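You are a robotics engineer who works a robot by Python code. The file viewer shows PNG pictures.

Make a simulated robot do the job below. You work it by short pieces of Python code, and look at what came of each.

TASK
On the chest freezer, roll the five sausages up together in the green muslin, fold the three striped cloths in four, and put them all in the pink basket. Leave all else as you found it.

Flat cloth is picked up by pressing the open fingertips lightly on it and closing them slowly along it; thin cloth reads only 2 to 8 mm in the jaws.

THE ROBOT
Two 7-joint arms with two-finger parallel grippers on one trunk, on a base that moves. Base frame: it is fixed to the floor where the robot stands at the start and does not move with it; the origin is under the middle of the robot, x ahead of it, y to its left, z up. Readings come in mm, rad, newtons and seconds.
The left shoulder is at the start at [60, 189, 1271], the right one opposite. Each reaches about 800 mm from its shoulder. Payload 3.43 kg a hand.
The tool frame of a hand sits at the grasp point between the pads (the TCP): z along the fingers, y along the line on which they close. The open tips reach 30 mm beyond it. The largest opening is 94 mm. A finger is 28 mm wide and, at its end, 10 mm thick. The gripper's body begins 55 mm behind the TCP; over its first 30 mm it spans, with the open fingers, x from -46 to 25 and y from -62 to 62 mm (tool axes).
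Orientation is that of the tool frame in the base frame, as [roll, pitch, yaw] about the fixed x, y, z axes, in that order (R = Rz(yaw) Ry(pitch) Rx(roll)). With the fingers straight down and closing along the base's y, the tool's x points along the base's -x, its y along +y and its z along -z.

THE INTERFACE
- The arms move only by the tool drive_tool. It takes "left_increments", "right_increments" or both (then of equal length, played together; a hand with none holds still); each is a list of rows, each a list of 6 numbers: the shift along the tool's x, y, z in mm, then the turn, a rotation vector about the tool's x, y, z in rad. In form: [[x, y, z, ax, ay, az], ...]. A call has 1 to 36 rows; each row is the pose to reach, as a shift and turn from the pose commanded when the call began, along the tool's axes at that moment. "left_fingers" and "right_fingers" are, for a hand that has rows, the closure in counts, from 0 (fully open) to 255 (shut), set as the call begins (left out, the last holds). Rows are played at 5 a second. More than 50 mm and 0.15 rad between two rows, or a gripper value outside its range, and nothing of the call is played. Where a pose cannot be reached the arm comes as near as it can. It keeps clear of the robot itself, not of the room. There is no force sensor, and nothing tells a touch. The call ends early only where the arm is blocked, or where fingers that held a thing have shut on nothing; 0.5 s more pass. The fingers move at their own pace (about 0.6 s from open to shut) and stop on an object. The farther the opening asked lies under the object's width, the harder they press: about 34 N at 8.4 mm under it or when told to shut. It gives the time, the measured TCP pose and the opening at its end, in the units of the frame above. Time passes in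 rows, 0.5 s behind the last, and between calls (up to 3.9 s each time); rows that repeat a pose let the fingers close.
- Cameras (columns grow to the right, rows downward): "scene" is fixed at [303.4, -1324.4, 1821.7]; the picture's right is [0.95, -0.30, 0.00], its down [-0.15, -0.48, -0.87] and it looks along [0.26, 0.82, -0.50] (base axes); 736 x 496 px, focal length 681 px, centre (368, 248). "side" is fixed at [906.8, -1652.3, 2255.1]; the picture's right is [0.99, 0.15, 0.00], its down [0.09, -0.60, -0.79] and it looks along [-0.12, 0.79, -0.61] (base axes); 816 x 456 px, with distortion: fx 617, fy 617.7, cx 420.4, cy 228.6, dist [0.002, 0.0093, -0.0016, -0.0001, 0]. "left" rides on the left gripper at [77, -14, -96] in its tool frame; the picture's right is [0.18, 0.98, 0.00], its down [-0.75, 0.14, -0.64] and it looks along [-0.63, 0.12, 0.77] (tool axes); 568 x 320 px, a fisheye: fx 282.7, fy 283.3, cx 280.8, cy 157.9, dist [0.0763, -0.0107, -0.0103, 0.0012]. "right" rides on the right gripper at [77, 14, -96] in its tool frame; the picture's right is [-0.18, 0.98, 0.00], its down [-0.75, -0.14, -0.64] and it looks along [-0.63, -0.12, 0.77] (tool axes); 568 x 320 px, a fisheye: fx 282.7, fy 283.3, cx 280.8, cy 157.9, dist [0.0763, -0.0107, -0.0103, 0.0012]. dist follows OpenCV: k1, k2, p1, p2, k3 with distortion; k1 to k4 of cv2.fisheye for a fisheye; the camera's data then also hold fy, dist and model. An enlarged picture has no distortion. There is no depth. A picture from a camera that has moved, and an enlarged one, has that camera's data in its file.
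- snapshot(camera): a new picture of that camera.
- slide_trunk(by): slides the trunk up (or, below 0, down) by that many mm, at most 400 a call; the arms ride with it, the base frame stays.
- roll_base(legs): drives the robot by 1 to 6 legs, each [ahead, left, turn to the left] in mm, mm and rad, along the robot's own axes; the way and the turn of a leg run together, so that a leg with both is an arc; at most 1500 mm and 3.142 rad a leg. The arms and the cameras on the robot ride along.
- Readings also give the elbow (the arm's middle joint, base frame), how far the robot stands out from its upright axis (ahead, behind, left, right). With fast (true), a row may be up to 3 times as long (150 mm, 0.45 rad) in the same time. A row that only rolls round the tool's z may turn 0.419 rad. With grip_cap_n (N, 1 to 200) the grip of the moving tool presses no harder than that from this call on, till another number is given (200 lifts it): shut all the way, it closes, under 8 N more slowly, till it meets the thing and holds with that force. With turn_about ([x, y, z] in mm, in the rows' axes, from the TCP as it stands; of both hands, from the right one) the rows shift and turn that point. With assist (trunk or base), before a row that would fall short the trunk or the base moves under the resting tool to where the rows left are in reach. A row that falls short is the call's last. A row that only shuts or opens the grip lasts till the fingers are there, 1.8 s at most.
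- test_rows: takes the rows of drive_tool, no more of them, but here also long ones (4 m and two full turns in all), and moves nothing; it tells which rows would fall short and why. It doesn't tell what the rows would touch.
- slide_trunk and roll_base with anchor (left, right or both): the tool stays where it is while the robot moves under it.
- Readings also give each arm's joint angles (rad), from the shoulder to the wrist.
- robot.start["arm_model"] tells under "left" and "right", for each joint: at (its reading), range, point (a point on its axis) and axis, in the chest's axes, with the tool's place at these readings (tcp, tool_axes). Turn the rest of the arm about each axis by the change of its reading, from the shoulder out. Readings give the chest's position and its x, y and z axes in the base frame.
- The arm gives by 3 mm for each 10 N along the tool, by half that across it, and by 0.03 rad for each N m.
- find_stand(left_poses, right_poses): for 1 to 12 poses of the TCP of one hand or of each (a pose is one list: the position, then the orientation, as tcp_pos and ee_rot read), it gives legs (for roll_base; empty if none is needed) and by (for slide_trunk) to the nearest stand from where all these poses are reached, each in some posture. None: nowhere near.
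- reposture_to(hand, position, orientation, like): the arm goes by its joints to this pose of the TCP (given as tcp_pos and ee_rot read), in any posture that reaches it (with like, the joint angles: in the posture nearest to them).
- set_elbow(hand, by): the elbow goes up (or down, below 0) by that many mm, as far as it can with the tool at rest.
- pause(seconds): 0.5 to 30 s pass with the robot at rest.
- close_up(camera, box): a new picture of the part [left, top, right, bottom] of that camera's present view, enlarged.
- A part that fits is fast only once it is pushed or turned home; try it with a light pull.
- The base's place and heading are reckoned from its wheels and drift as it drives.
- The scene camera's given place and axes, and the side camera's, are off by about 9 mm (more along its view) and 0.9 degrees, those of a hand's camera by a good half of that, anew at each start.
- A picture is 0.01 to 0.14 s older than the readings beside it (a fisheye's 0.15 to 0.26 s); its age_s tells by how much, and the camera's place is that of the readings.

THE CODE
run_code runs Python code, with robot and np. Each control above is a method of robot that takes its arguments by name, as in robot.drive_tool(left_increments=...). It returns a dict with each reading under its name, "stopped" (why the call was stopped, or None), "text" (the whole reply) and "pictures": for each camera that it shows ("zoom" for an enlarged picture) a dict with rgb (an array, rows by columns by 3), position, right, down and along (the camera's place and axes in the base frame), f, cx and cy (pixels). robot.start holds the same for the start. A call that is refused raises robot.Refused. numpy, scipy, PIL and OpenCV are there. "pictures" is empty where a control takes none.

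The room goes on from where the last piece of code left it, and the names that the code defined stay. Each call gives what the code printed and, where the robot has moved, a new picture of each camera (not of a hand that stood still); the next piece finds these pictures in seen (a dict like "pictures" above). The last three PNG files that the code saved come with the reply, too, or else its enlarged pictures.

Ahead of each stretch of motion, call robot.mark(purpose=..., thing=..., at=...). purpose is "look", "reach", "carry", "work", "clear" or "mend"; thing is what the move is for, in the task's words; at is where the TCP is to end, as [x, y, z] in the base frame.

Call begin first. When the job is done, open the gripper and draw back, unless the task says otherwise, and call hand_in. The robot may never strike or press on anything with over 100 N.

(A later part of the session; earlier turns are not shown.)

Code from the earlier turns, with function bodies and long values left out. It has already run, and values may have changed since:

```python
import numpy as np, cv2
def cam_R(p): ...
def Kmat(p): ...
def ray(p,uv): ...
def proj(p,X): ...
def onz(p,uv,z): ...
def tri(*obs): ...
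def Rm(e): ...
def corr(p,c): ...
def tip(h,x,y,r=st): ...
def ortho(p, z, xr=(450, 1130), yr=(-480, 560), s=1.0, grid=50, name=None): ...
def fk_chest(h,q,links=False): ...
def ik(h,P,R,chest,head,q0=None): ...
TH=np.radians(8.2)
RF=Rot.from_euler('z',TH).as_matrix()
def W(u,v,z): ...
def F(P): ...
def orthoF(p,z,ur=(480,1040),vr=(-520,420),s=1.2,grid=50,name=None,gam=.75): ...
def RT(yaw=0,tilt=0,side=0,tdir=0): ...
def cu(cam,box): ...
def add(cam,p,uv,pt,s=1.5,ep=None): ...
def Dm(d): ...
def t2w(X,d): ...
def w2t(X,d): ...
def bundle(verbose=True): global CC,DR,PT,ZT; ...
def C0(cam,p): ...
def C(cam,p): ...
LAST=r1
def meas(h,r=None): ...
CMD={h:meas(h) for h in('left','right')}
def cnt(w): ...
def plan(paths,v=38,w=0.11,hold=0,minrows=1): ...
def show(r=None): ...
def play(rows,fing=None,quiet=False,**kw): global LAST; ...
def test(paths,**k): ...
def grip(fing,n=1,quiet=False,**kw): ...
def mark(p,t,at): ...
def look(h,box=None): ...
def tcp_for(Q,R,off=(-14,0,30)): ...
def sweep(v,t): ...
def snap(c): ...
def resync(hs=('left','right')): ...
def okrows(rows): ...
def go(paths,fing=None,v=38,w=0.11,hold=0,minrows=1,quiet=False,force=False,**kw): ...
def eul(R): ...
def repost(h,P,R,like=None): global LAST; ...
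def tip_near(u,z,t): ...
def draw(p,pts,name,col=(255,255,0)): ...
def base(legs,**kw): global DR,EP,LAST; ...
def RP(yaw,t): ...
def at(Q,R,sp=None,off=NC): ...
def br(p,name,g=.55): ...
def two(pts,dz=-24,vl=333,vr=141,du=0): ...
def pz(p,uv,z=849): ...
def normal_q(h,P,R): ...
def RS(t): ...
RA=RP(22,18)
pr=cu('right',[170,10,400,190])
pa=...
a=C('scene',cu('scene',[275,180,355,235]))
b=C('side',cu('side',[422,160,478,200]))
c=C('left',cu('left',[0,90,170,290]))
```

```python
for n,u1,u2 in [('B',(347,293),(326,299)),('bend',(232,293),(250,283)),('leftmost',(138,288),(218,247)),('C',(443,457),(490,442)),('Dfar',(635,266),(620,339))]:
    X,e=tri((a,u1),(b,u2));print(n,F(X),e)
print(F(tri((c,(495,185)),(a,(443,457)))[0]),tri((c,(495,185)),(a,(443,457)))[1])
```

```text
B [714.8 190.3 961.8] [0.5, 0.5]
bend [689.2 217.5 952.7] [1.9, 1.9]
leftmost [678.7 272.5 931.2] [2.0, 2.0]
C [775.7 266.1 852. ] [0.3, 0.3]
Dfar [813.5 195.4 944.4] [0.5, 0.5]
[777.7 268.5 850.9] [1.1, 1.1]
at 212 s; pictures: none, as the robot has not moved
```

```python
R1=RT(0,40,tdir=32);R2=RT(0,26,tdir=25)
pa={'right':[at((790,312,1184),R1,20),at((778,300,1160),RT(0,37,tdir=32),12),at((700,225,1085),R2,16)]}
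test(pa)
mark('work','red striped cloth',pa['right'][-1][0])
go(pa)
a=C('scene',cu('scene',[260,130,400,260]));b=C('side',cu('side',[405,120,515,225]))
br(a,'o1.png');br(b,'o2.png')
```

```text
16 rows: every row is in reach
left F [ 590.   440.8 1039.5] cmd-err [-0.   0.8 -0.5] rot [-0.002, 0.001, 0.0] w 33.6 q [0.51, 0.61, 0.18, 2.04, 0.0, 0.31, -0.51]
right F [ 700.5  219.2 1117.9] cmd-err [-0.4  0.3  0.4] rot [-0.002, -0.001, 0.003] w 2.2 q [-0.72, 0.46, 0.54, 1.37, -0.36, 0.35, 1.02]
t 216.3 stopped None chest z 1273.6
at 216 s; pictures: scene, right, side, o1.png, o2.png
```

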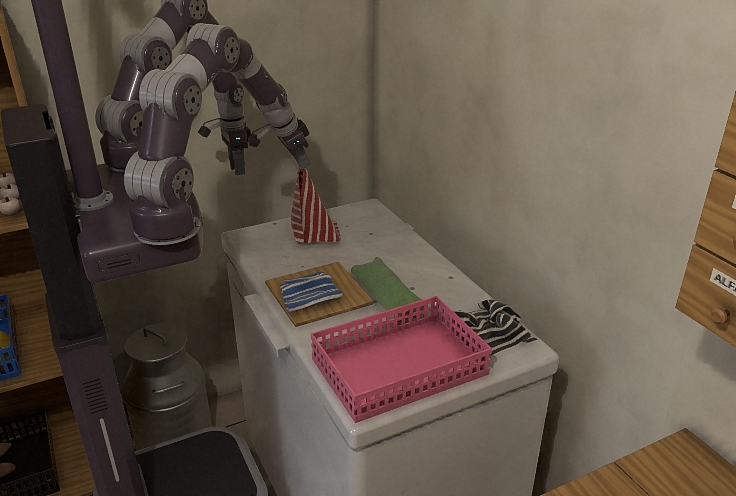

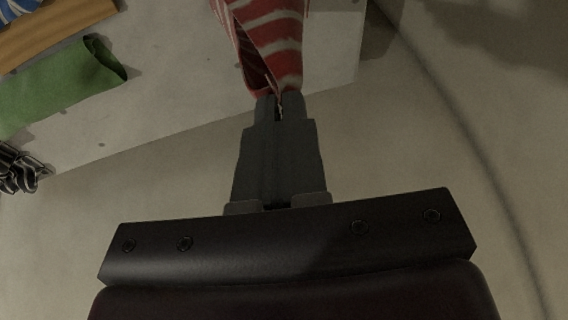

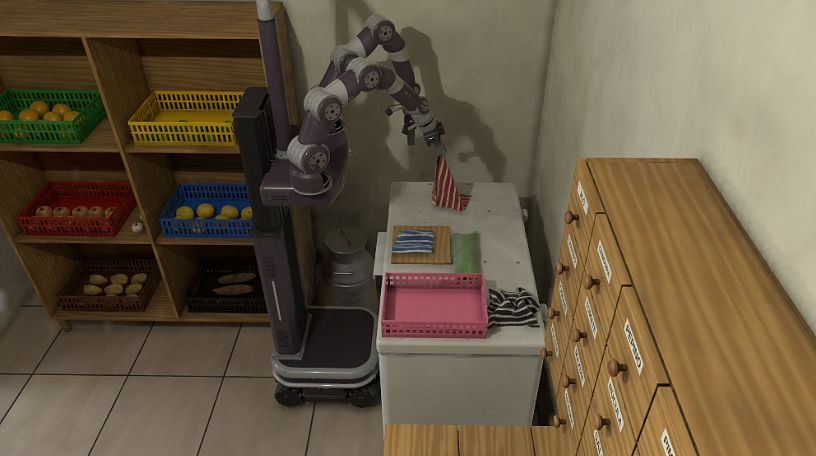

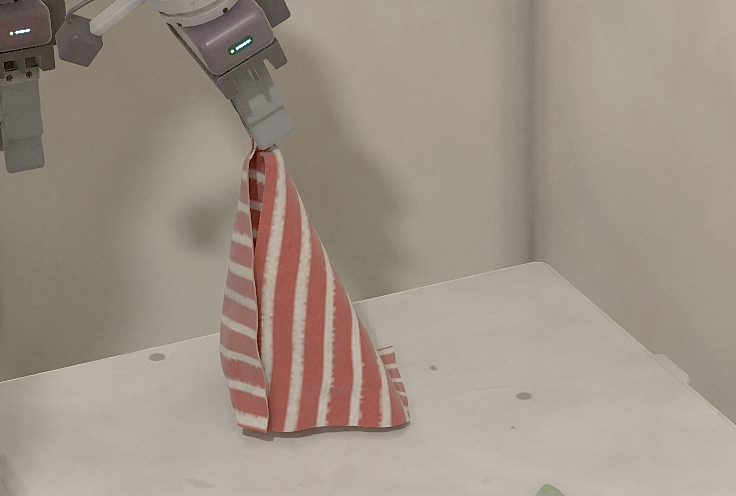

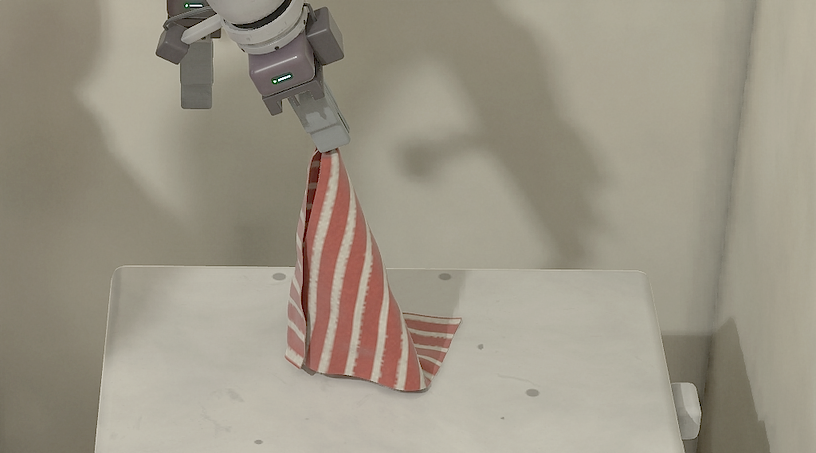

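```python
a=C('scene',cu('scene',[280,205,350,255]));b=C('side',cu('side',[422,175,478,215]))
br(a,'o1.png');br(b,'o2.png')
ch=np.array(LAST['chest position'])
for P,t in[((610,215,960),55),((640,215,905),60),((700,215,900),60),((660,215,930),68),((720,215,925),68)]:
    q,e=ik('left',W(*P),RP(0,t),ch,TH,q0=[0,.8,1.,1.8,0,-1.2,0]);_,_,L=fk_chest('left',q,True)
    print(P,t,q.round(2).tolist(),round(e,1),'wrist',L[5],'elbow',L[3])
```

```text
(610, 215, 960) 55 [-0.36, 0.69, 1.05, 1.86, 0.3, -1.39, 0.16] 0.0 wrist [ 211.6  130.6 -196. ] elbow [293.8  99.4  62.1]
(640, 215, 905) 60 [-0.32, 0.97, 1.02, 1.57, 0.28, -1.45, 0.13] 0.0 wrist [ 232.   130.6 -266.1] elbow [306.2 105.7  -4.9]
(700, 215, 900) 60 [-0.24, 1.01, 0.9, 1.48, 0.22, -1.29, 0.06] 0.0 wrist [ 292.   130.6 -271.1] elbow [323.  122.7  -0.3]
(660, 215, 930) 68 [-0.31, 0.95, 1.03, 1.54, 0.29, -1.56, 0.12] 0.0 wrist [ 239.4  130.6 -266.8] elbow [306.4 109.   -3.4]
(720, 215, 925) 68 [-0.23, 1.01, 0.9, 1.45, 0.22, -1.4, 0.05] 0.0 wrist [ 299.4  130.6 -271.8] elbow [323.1 124.7  -0.2]
at 217 s; pictures: o1.png, o2.png
```

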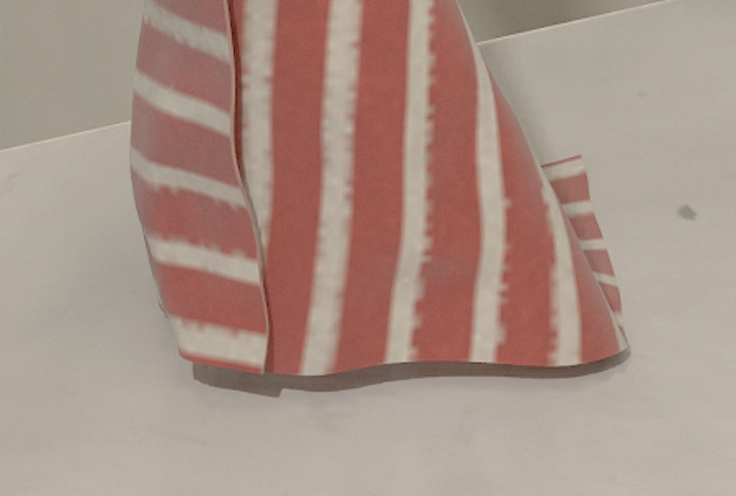

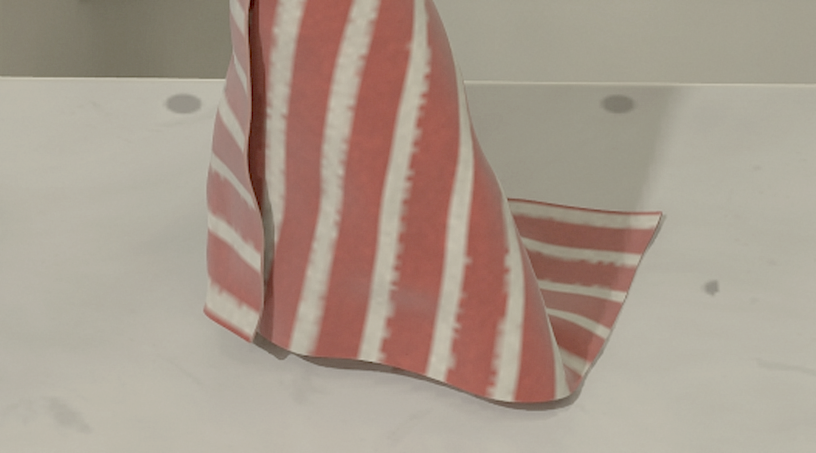

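```python
pa={'right':[at((668,222,1100),RT(-20,22,tdir=30),14),at((645,255,1103),RT(-55,20,tdir=40),14),at((642,300,1098),RT(-88,20,tdir=48),14)],
    'left':[((585,455,1040),RP(0,0)),((575,480,1035),RP(0,0)),((570,490,1030),RP(0,0))]}
test(pa)
mark('work','red striped cloth',pa['right'][-1][0])
go(pa)
a=C('scene',cu('scene',[235,130,375,260]));b=C('side',cu('side',[385,115,495,220]))
br(a,'o1.png');br(b,'o2.png')
```

```text
16 rows: every row is in reach
left F [ 570.5  490.8 1030. ] cmd-err [0.5 0.8 0. ] rot [-0.002, 0.001, 0.0] w 33.6 q [0.66, 0.65, 0.18, 1.99, 0.0, 0.32, -0.66]
right F [ 635.7  279.3 1123.1] cmd-err [-0.3  0.4  0.4] rot [-0.001, 0.0, 0.0] w 1.9 q [-0.84, 0.47, 0.52, 1.32, 0.0, 0.48, 2.37]
t 220.2 stopped None chest z 1273.6
at 220 s; pictures: scene, right, left, side, o1.png, o2.png
```

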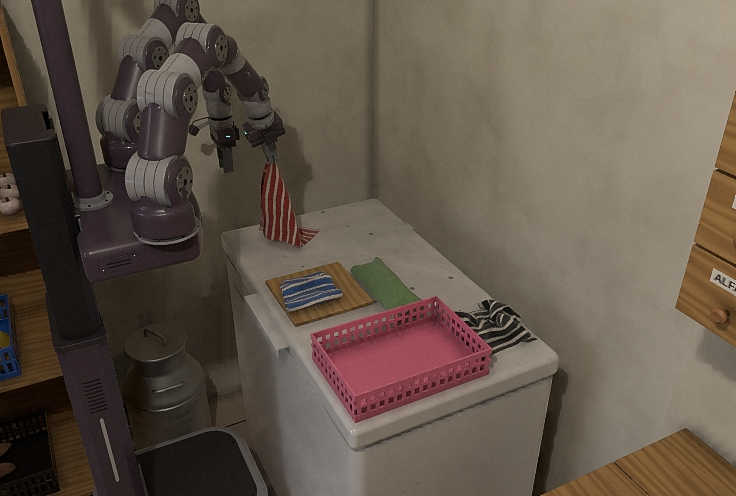

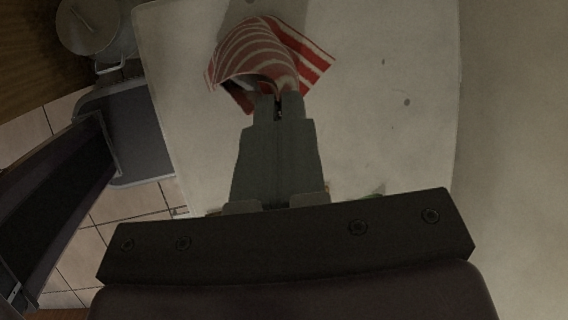

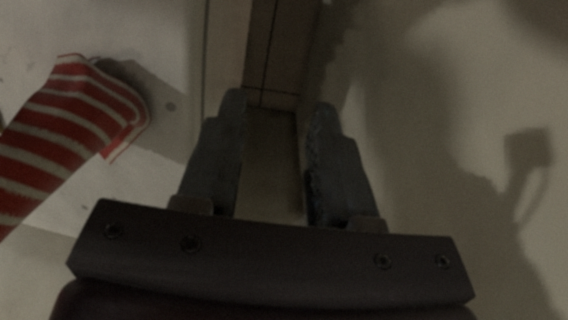

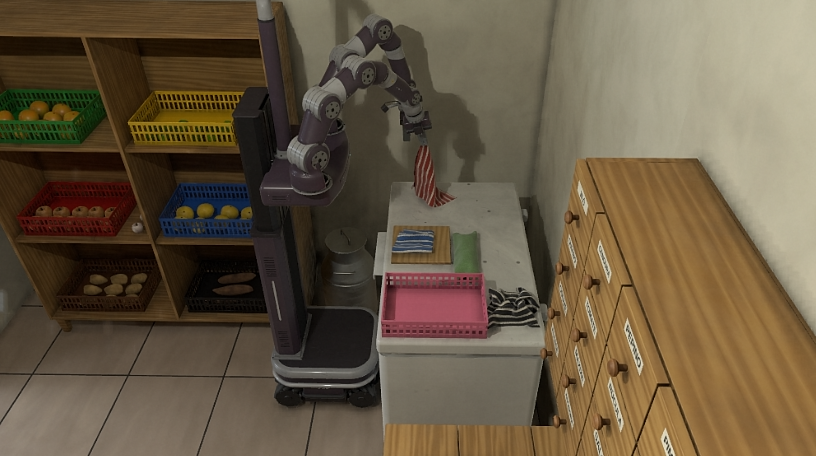

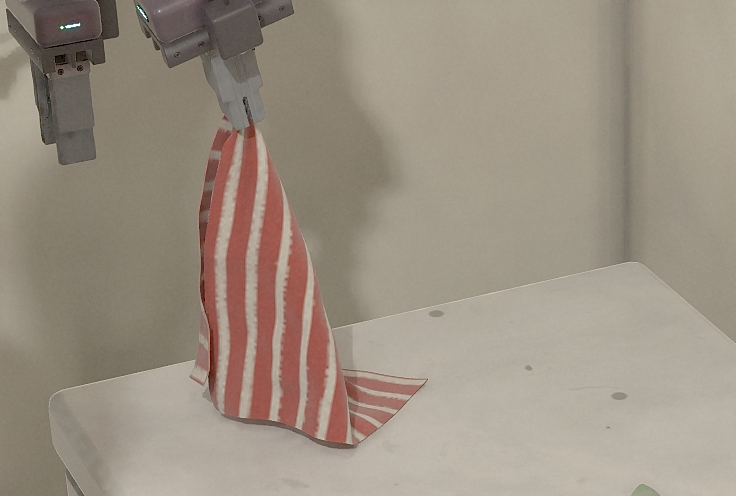

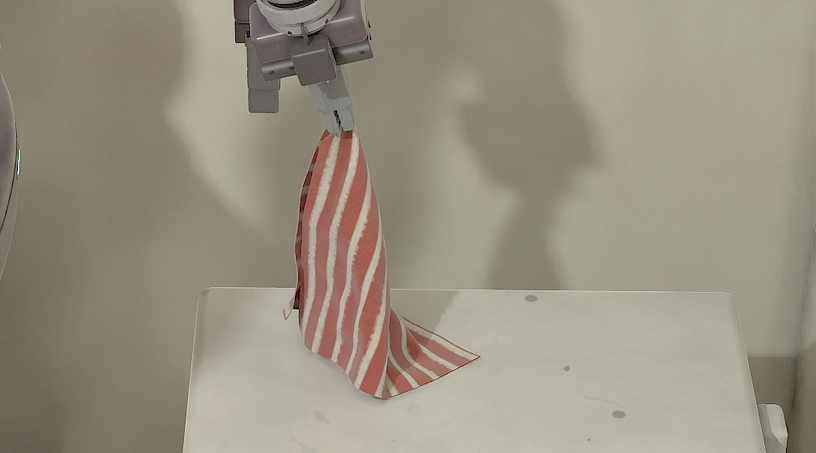

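```python
c=C('left',cu('left',[20,30,180,190]));br(c,'o1.png')
a2=C('scene',cu('scene',[250,205,325,255]));b2=C('side',cu('side',[402,175,462,215]));br(a2,'o2.png');br(b2,'o3.png')
for n,u1,u2 in [('Btip',(192,379),(286,320)),('Btip2',(203,384),(286,320)),('D',(218,415),(303,343)),('Dfar',(355,443),(385,399)),('C',(427,379),(480,357))]:
    X,e=tri((a,u1),(b,u2));print(n,F(X),e)
```

```text
Btip [593.2 295.2 883. ] [4.4, 4.4]
Btip2 [594.6 278.  890.5] [0.9, 0.9]
D [609.7 297.8 850.8] [0.3, 0.3]
Dfar [685.6 211.  850.7] [1.2, 1.2]
C [774.1 282.6 847.6] [0.7, 0.7]
at 222 s; pictures: o1.png, o2.png, o3.png
```

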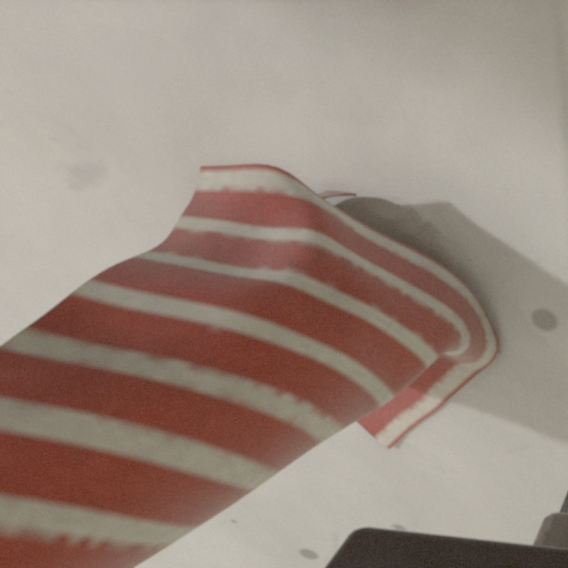

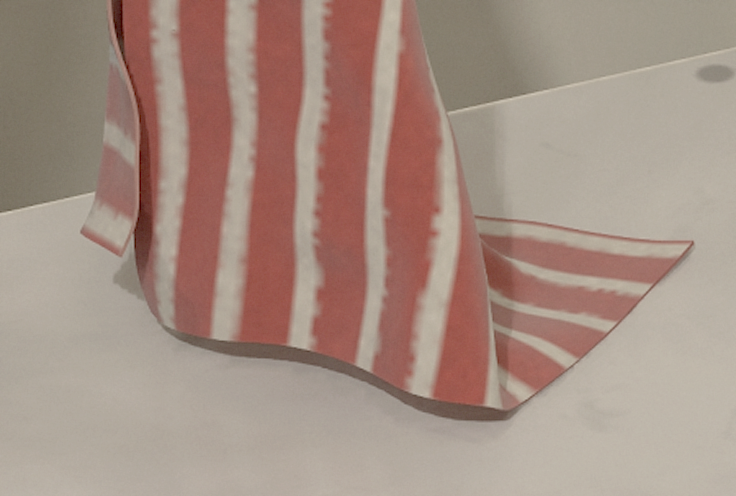

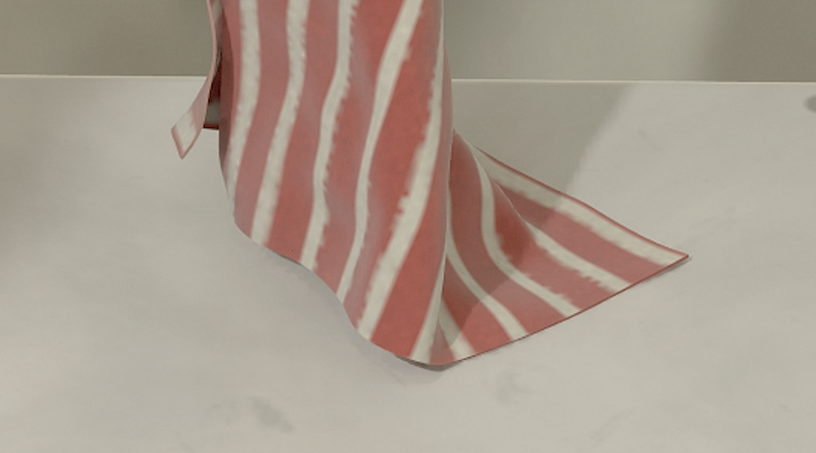

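```python
pa={'right':[at((652,296,1058),RT(-88,20,tdir=46),12),at((700,268,1012),RT(-80,20,tdir=42),14),at((762,222,965),RT(-60,22,tdir=36),16)],
    'left':[((570,485,1028),RP(0,0)),((570,440,1015),RP(10,0)),((565,380,995),RP(25,0))]}
mark('work','red striped cloth',pa['right'][-1][0])
go(pa)
a=C('scene',cu('scene',[235,180,375,270]));b=C('side',cu('side',[385,160,485,230]))
br(a,'o1.png');br(b,'o2.png')
orthoF(snap('left'),850,ur=(530,760),vr=(150,420),s=3.2,grid=20,name='o3.png',gam=.55);
```

```text
left F [565.2 380.9 994.5] cmd-err [ 0.2  0.9 -0.5] rot [0.002, 0.004, -0.002] w 33.6 q [0.38, 0.62, 0.32, 2.13, -0.06, 0.07, 0.12]
right F [760.1 203.1 992.9] cmd-err [ 0.1 -0.3  0.6] rot [0.002, -0.005, 0.001] w 1.9 q [-0.57, 0.87, 0.53, 1.04, 0.07, 0.3, 1.56]
t 225.7 stopped None chest z 1274.0
at 226 s; pictures: scene, right, left, side, o1.png, o2.png, o3.png
```

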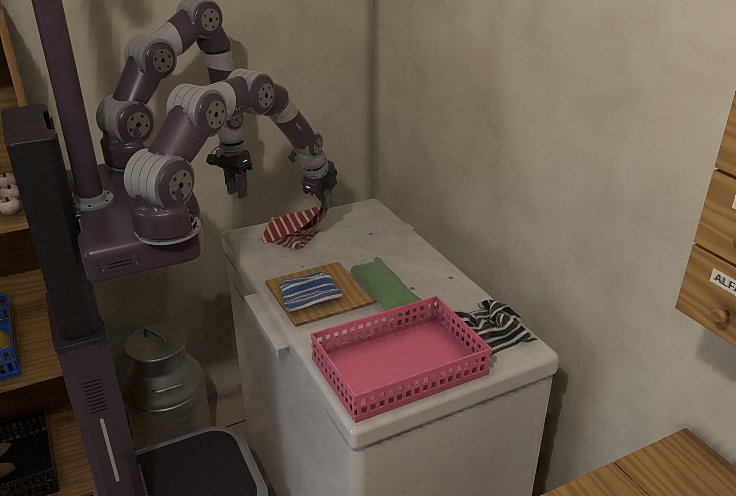

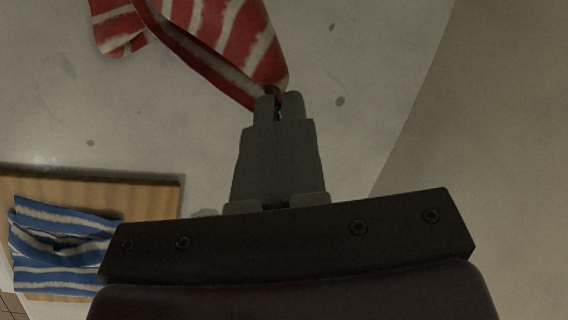

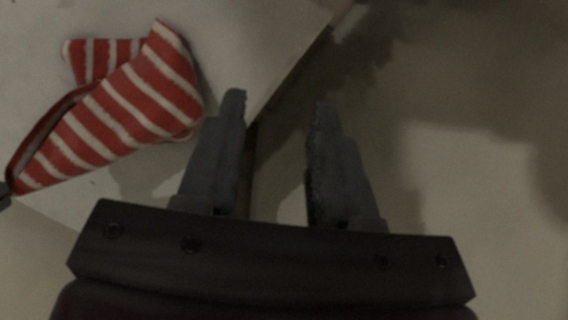

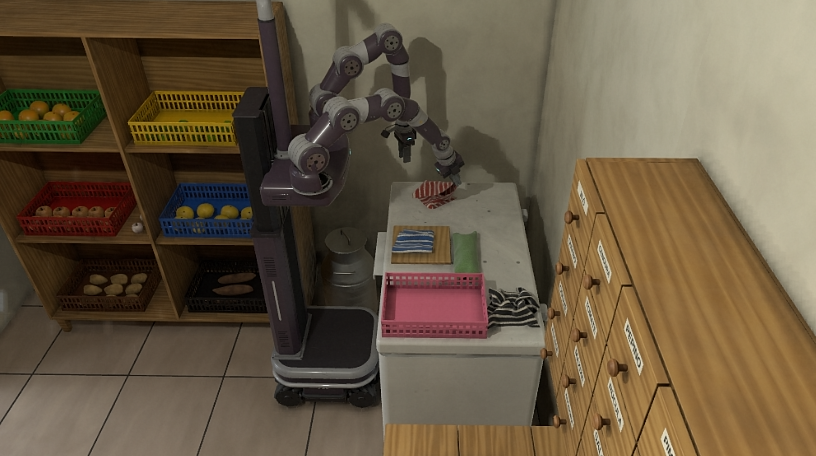

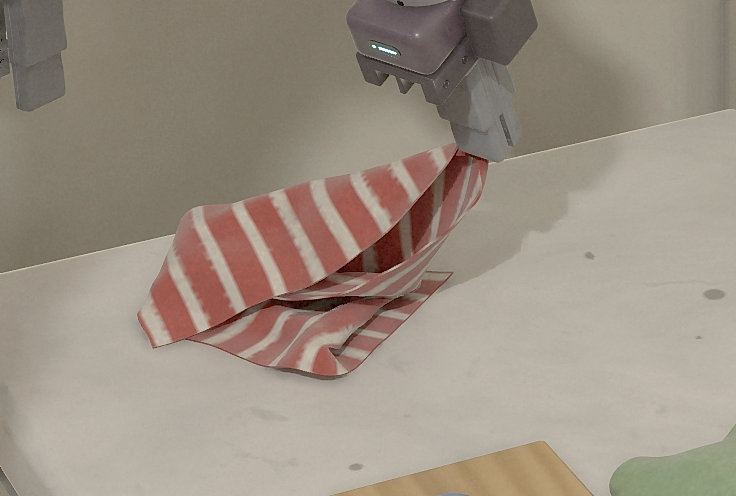

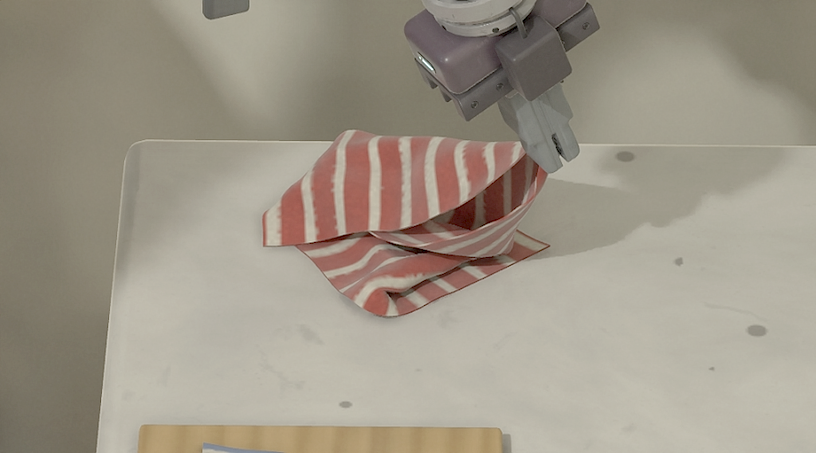

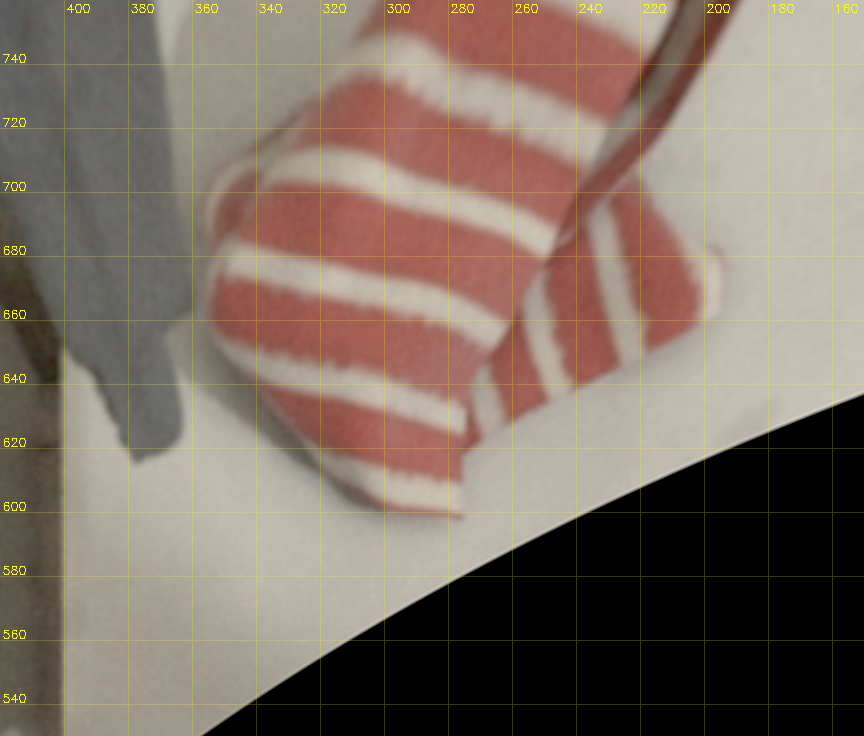

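```python
RB=RT(86)
mark('reach','second corner of the red striped cloth',(585,277,877.5))
go({'left':[((580,300,935),RT(70)),((585,277,897),RB,18),((585,277,877.5),RB,7)]},quiet=True);show()
c=C('left',cu('left',[170,10,400,190]));br(c,'o1.png')
RR=RT(-60,22,tdir=36)
mark('work','red striped cloth',(553,268,877.5))
go({'left':[((553,268,877.5),RB,9)],'right':[at((735,215,955),RR,9)]})
c=C('left',cu('left',[170,10,400,190]));orthoF(c,850,ur=(530,660),vr=(220,350),s=6,grid=10,name='o2.png',gam=.55)
a=C('scene',cu('scene',[235,180,375,270]));br(a,'o3.png')
```

```text
left F [585.4 277.5 879.3] cmd-err [0.4 0.5 1.8] rot [-0.0, -0.002, -0.001] w 33.6 q [0.02, 0.7, 0.9, 1.54, 0.58, -0.0, 0.9]
right F [759.7 203.  993. ] cmd-err [-0.3 -0.3  0.7] rot [0.003, -0.005, -0.0] w 1.9 q [-0.58, 0.87, 0.53, 1.04, 0.06, 0.3, 1.56]
t 228.8 stopped None chest z 1273.7
left F [554.6 268.5 879.2] cmd-err [1.6 0.5 1.7] rot [0.002, -0.008, -0.002] w 33.9 q [-0.01, 0.49, 1.23, 1.41, 0.6, -0.0, 0.92]
right F [732.9 196.3 982.7] cmd-err [-0.1 -0.1  0.4] rot [0.003, -0.005, -0.0] w 1.9 q [-0.6, 0.8, 0.6, 1.14, 0.05, 0.21, 1.59]
t 230.2 stopped None chest z 1273.6
at 230 s; pictures: scene, right, left, side, o1.png, o2.png, o3.png
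```

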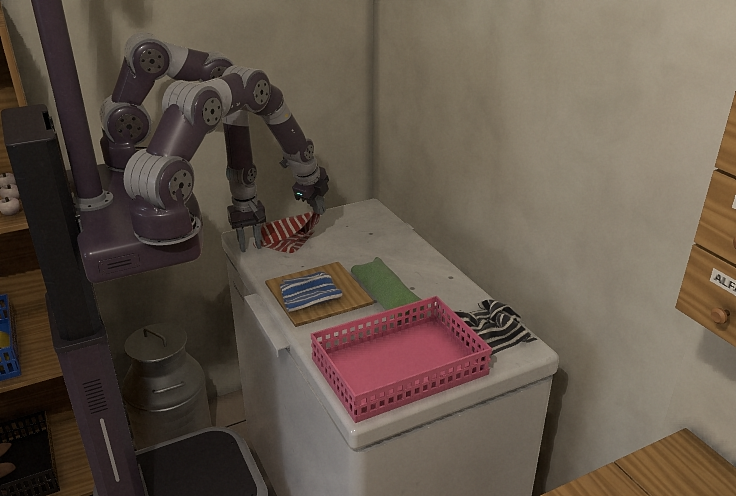

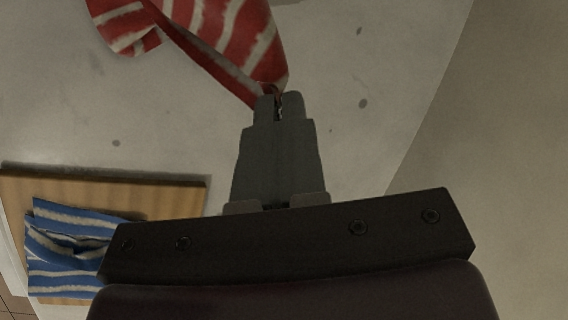

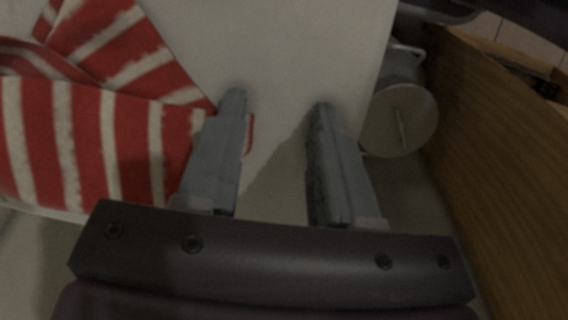

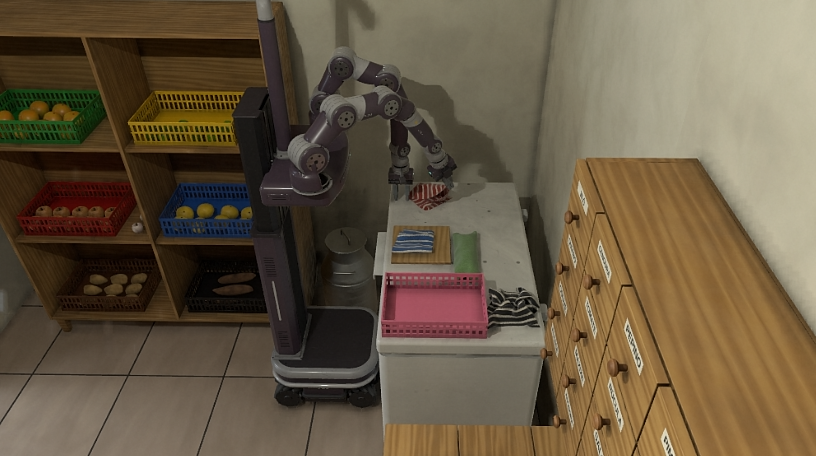

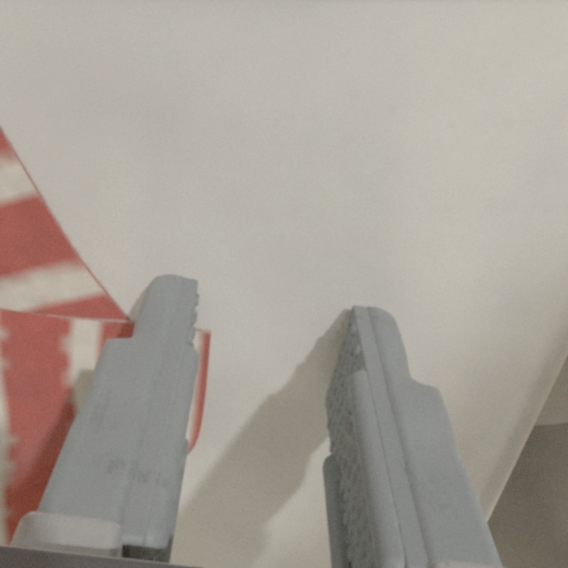

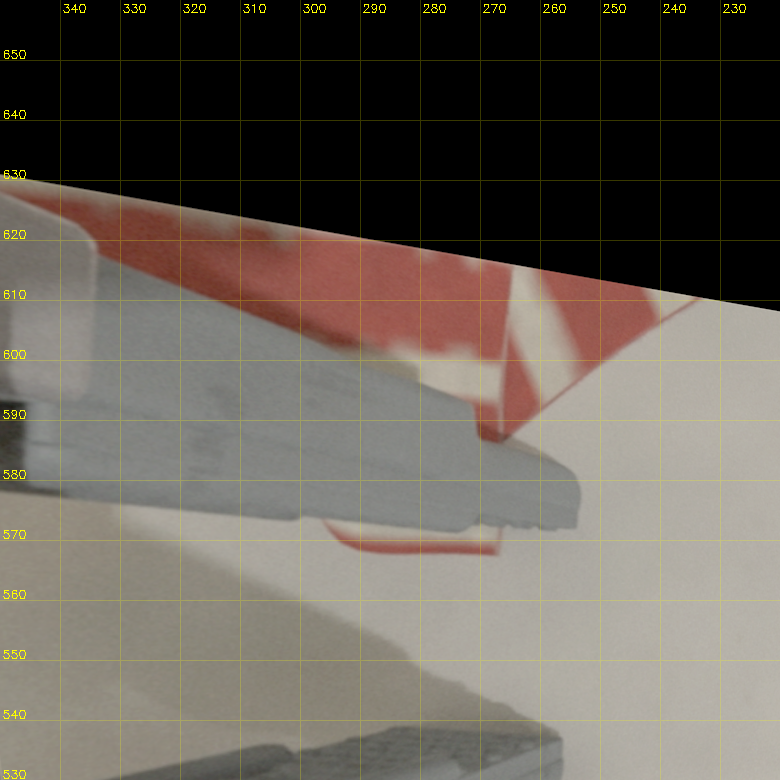

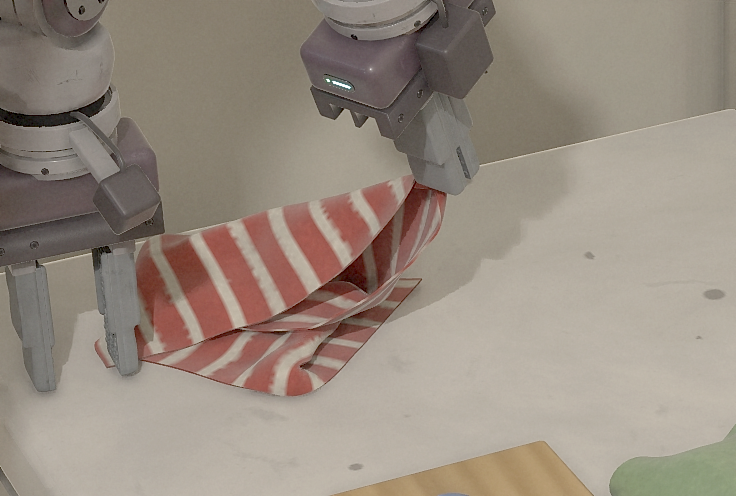

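```python
RS_=RT(55)
mark('mend','red striped cloth',(587,250,877.3))
go({'left':[((556,267,892),RT(80),8),((585,251,892),RS_,16),((587,250.5,877.3),RS_,6)]},quiet=True);show()
c=C('left',cu('left',[150,10,420,190]));orthoF(c,850,ur=(540,660),vr=(200,330),s=6,grid=10,name='o1.png',gam=.55);br(c,'o2.png')
```

```text
left F [587.  250.8 879. ] cmd-err [-0.   0.3  1.7] rot [0.002, 0.003, 0.006] w 33.6 q [-0.07, 0.74, 0.84, 1.57, 0.36, -0.01, 0.68]
right F [732.6 196.2 982.9] cmd-err [-0.4 -0.1  0.6] rot [0.003, -0.007, -0.0] w 1.9 q [-0.6, 0.8, 0.6, 1.14, 0.05, 0.21, 1.59]
t 232.7 stopped None chest z 1273.7
at 233 s; pictures: scene, left, side, o1.png, o2.png
```

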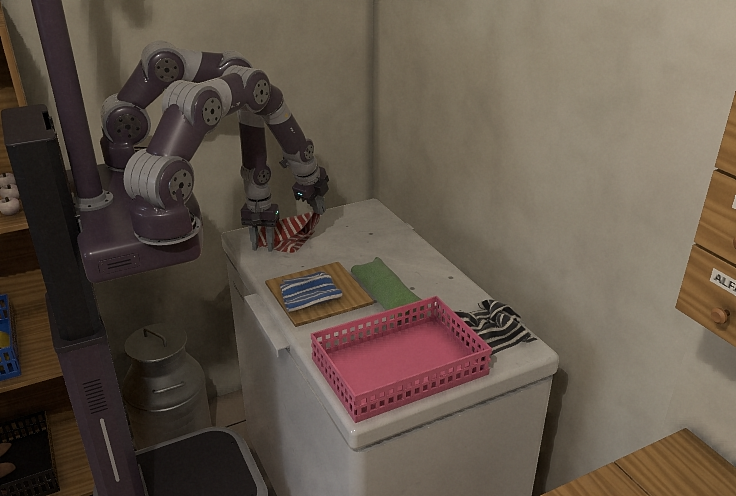

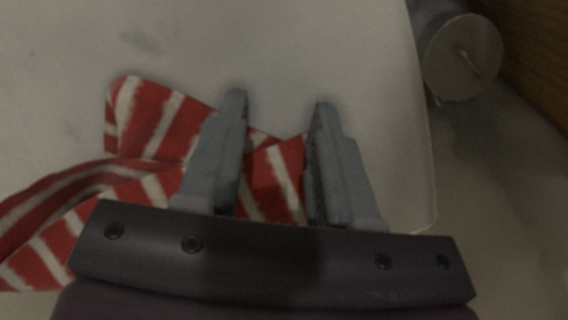

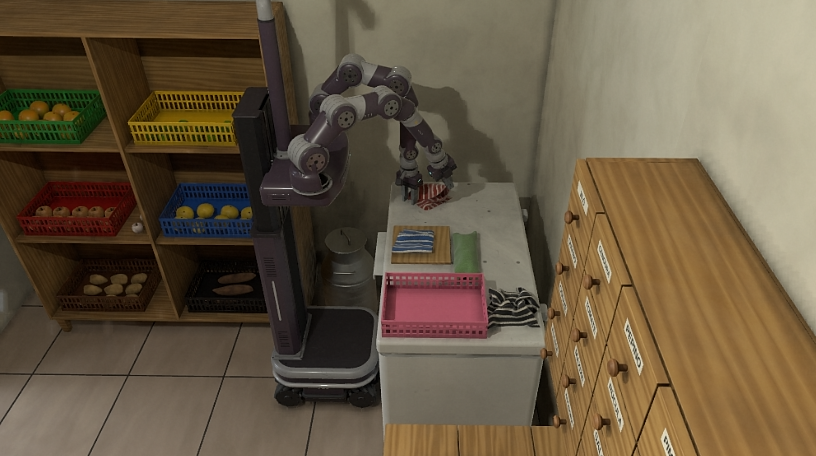

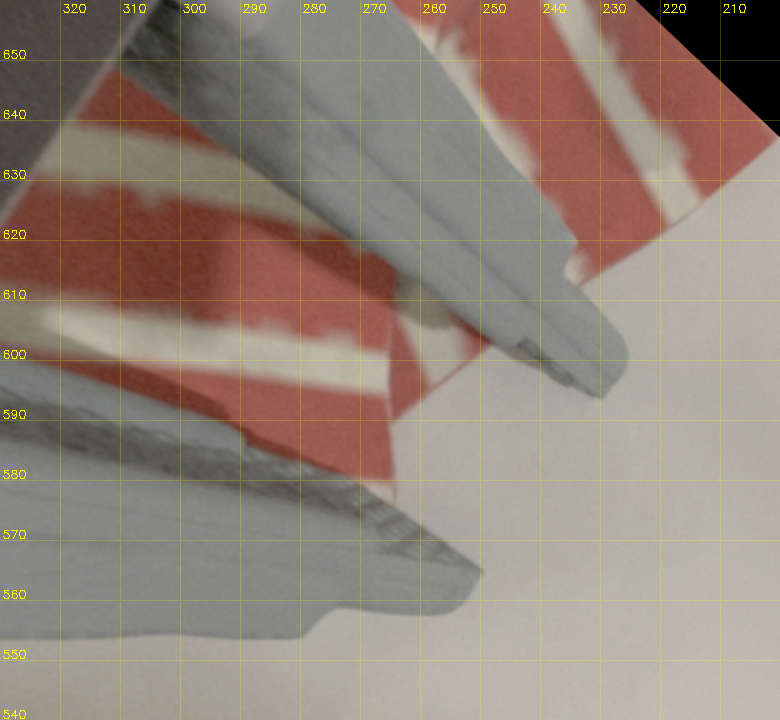

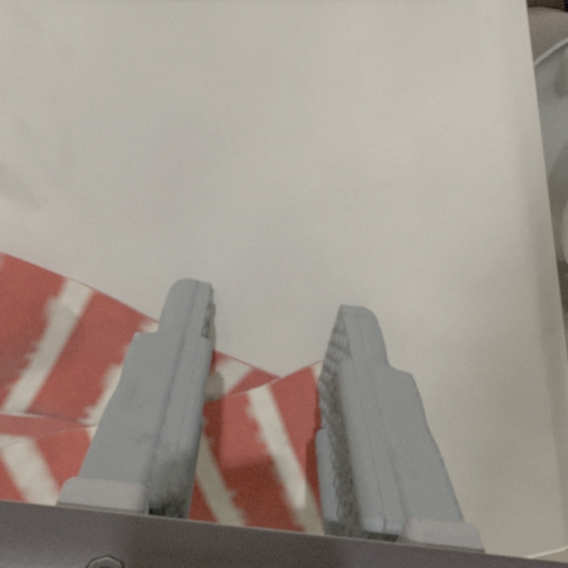

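```python
d=np.array([np.cos(np.radians(-35)),np.sin(np.radians(-35)),0])
go({'left':[(np.array([587,250.5,876.8])+20*d,RS_,12)],'right':[at((727,215,952),RR,9)]},fing={'left':94},hold=1,grip_cap_n=30)
c=C('left',cu('left',[110,10,440,220]));orthoF(c,850,ur=(530,680),vr=(190,340),s=5,grid=10,name='o1.png',gam=.55)
a=C('scene',cu('scene',[235,180,375,270]));br(a,'o3.png')
```

```text
left F [601.7 239.4 878.5] cmd-err [-1.7  0.4  1.7] rot [0.005, 0.001, -0.001] w 94.1 q [-0.1, 0.87, 0.62, 1.67, 0.39, -0.01, 0.68]
right F [724.4 196.3 980.1] cmd-err [-0.6 -0.   0.8] rot [0.002, -0.005, -0.002] w 1.9 q [-0.61, 0.79, 0.61, 1.16, 0.04, 0.19, 1.62]
t 233.7 stopped None chest z 1273.6
at 234 s; pictures: scene, right, left, side, o1.png, o3.png
```

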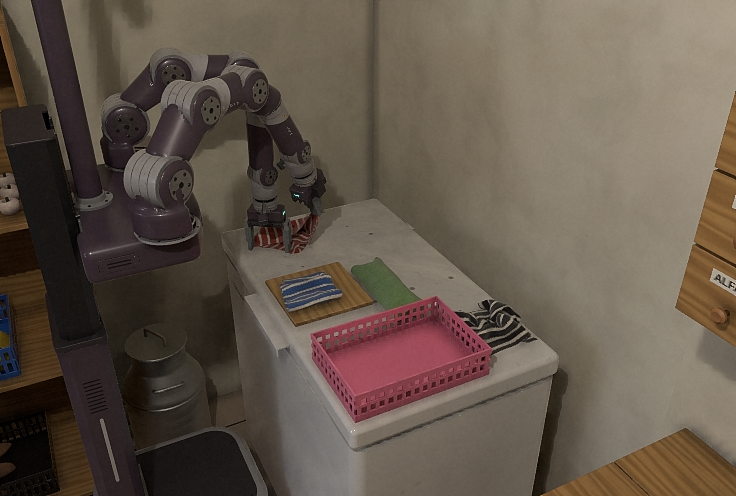

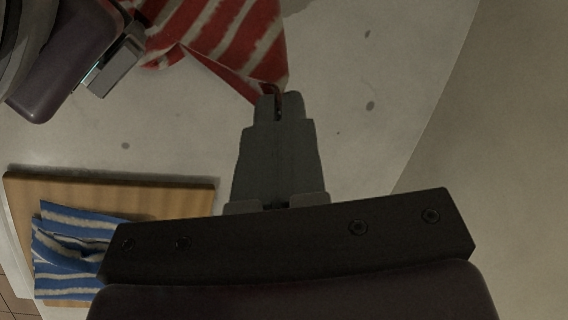

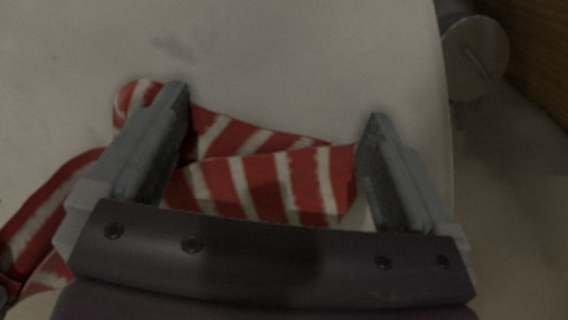

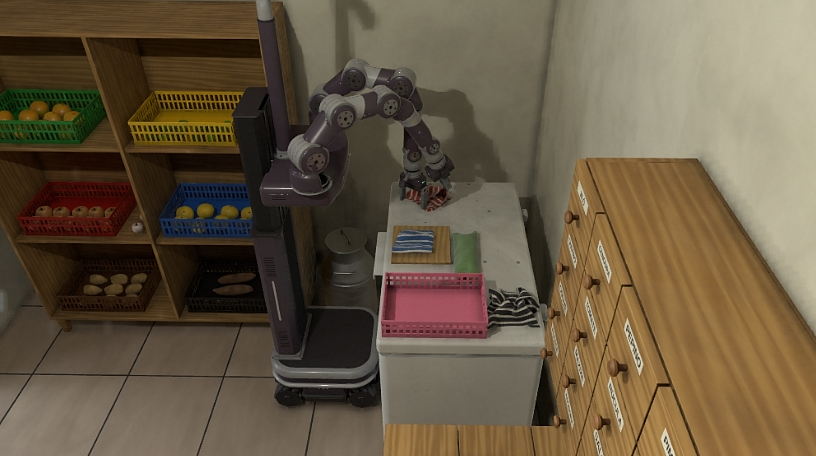

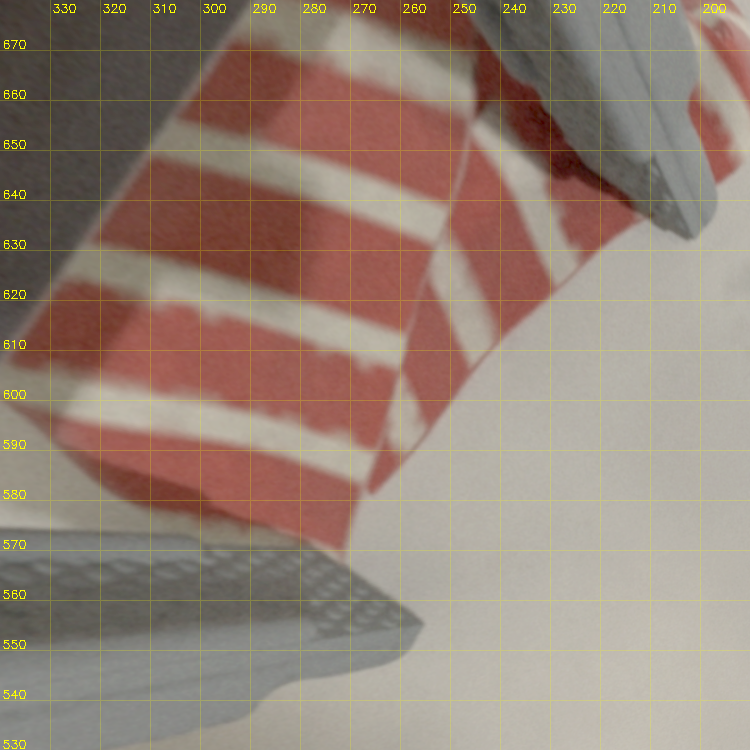

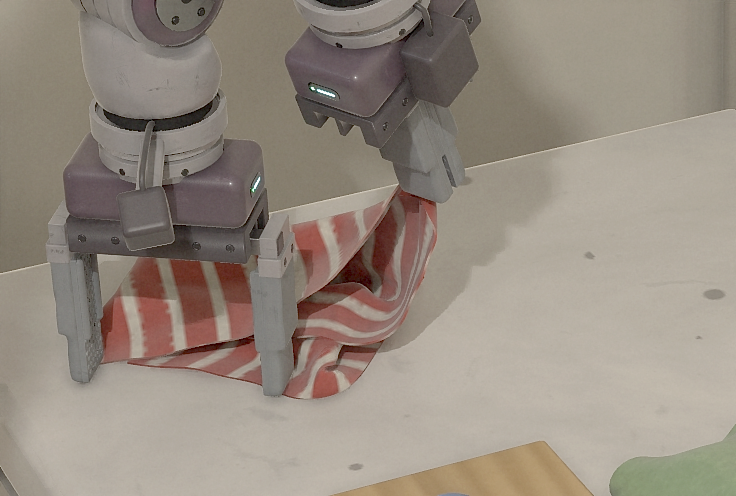

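```python
P0=F(CMD['left'][0])
Rr_=RT(55,2.2,tdir=145)
print((RF.T@Rr_)[:,1])
d2=np.array([np.cos(np.radians(-55)),np.sin(np.radians(-55)),0])
go({'left':[(P0+[0,0,1.6],Rr_,3),(P0+[0,0,1.6]+27*d2,Rr_,10),(P0+[0,0,16]+27*d2,Rr_,10)]},quiet=True)
RB=RT(76)
mark('reach','second corner of the red striped cloth',(588,288,895))
go({'left':[((596,262,915),RT(68),22),((588,288,897),RB,14)]},fing={'left':33})
c=C('left',cu('left',[150,0,420,200]));orthoF(c,850,ur=(530,660),vr=(220,350),s=6,grid=10,name='o1.png',gam=.55)
a=C('scene',cu('scene',[235,180,375,270]));br(a,'o3.png')
```

```text
[-0.8  0.6  0. ]
Traceback (most recent call last):
  File "code90", line 6, in <module>
    go({'left':[(P0+[0,0,1.6],Rr_,3),(P0+[0,0,1.6]+27*d2,Rr_,10),(P0+[0,0,16]+27*d2,Rr_,10)]},quiet=True)
    ~~^^^^^^^^^^^^^^^^^^^^^^^^^^^^^^^^^^^^^^^^^^^^^^^^^^^^^^^^^^^^^^^^^^^^^^^^^^^^^^^^^^^^^^^^^^^^^^^^^^^
  File "code37", line 14, in go
    if not ok and not force: raise RuntimeError('not played: '+txt)
                             ^^^^^^^^^^^^^^^^^^^^^^^^^^^^^^^^^^^^^^
RuntimeError: not played: left hand would fall short: row 2, 3, 4, 5, 6 (row 2: the arm would meet the other arm; short by 6.0 mm and 0.017 rad; the last pose is in reach with the trunk moved by -100.0 mm; with assist the robot looks for a place from which the rows are in reach)
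at 234 s; pictures: scene, side
```

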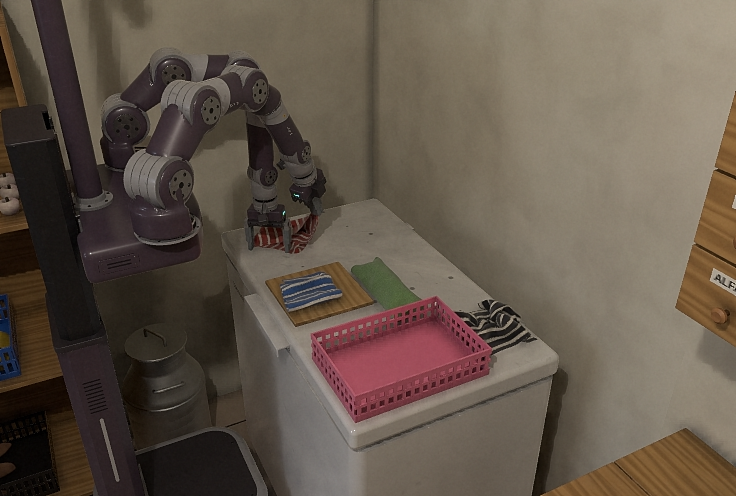

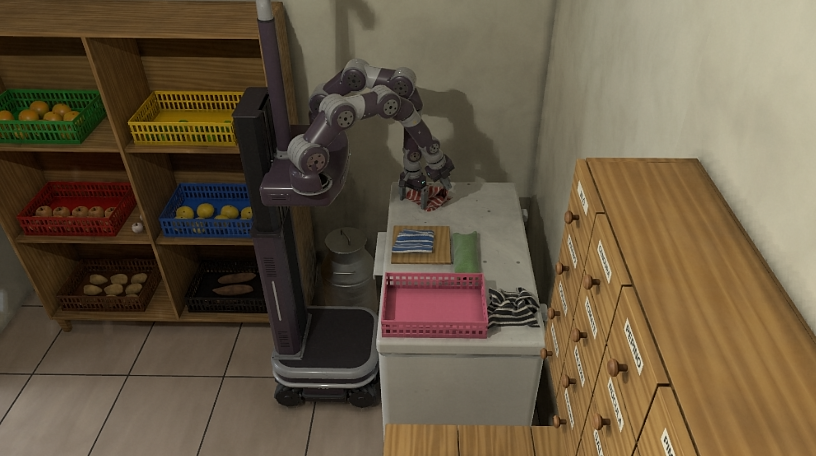

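```python
RR2=RT(-45,30,tdir=62)
pr_=[at((726,210,950),RT(-55,25,tdir=46)),at((722,200,945),RR2),at((722,200,945),RR2)]
go({'left':[(P0+[0,0,1.0],RT(55,1.2,tdir=145),3),(P0+[0,0,1.6]+27*d2,Rr_,10),(P0+[0,0,16]+27*d2,Rr_,10)],'right':pr_},quiet=True)
RB=RT(76)
mark('reach','second corner of the red striped cloth',(588,288,897))
go({'left':[((596,262,915),RT(68),22),((588,288,899),RB,14)]},fing={'left':33})
c=C('left',cu('left',[150,0,420,200]));orthoF(c,850,ur=(530,660),vr=(220,350),s=6,grid=10,name='o1.png',gam=.55)
a=C('scene',cu('scene',[235,180,375,270]));br(a,'o3.png')
```

```text
Traceback (most recent call last):
  File "code91", line 4, in <module>
    go({'left':[(P0+[0,0,1.0],RT(55,1.2,tdir=145),3),(P0+[0,0,1.6]+27*d2,Rr_,10),(P0+[0,0,16]+27*d2,Rr_,10)],'right':pr_},quiet=True)
    ~~^^^^^^^^^^^^^^^^^^^^^^^^^^^^^^^^^^^^^^^^^^^^^^^^^^^^^^^^^^^^^^^^^^^^^^^^^^^^^^^^^^^^^^^^^^^^^^^^^^^^^^^^^^^^^^^^^^^^^^^^^^^^^^^
  File "code37", line 14, in go
    if not ok and not force: raise RuntimeError('not played: '+txt)
                             ^^^^^^^^^^^^^^^^^^^^^^^^^^^^^^^^^^^^^^
RuntimeError: not played: left hand would fall short: row 3, 4 (row 3: the arm would meet the other arm; short by 5.0 mm and 0.017 rad; the last pose is in reach with the trunk moved by -100.0 mm; with assist the robot looks for a place from which the rows are in reach)
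right hand would fall short: row 2 (row 2: the arm would meet the other arm; short by 5.0 mm and 0.07 rad; another posture of the arm reaches the last pose; with assist the robot looks for a place from which the rows are in reach)
at 234 s; pictures: scene, side
```

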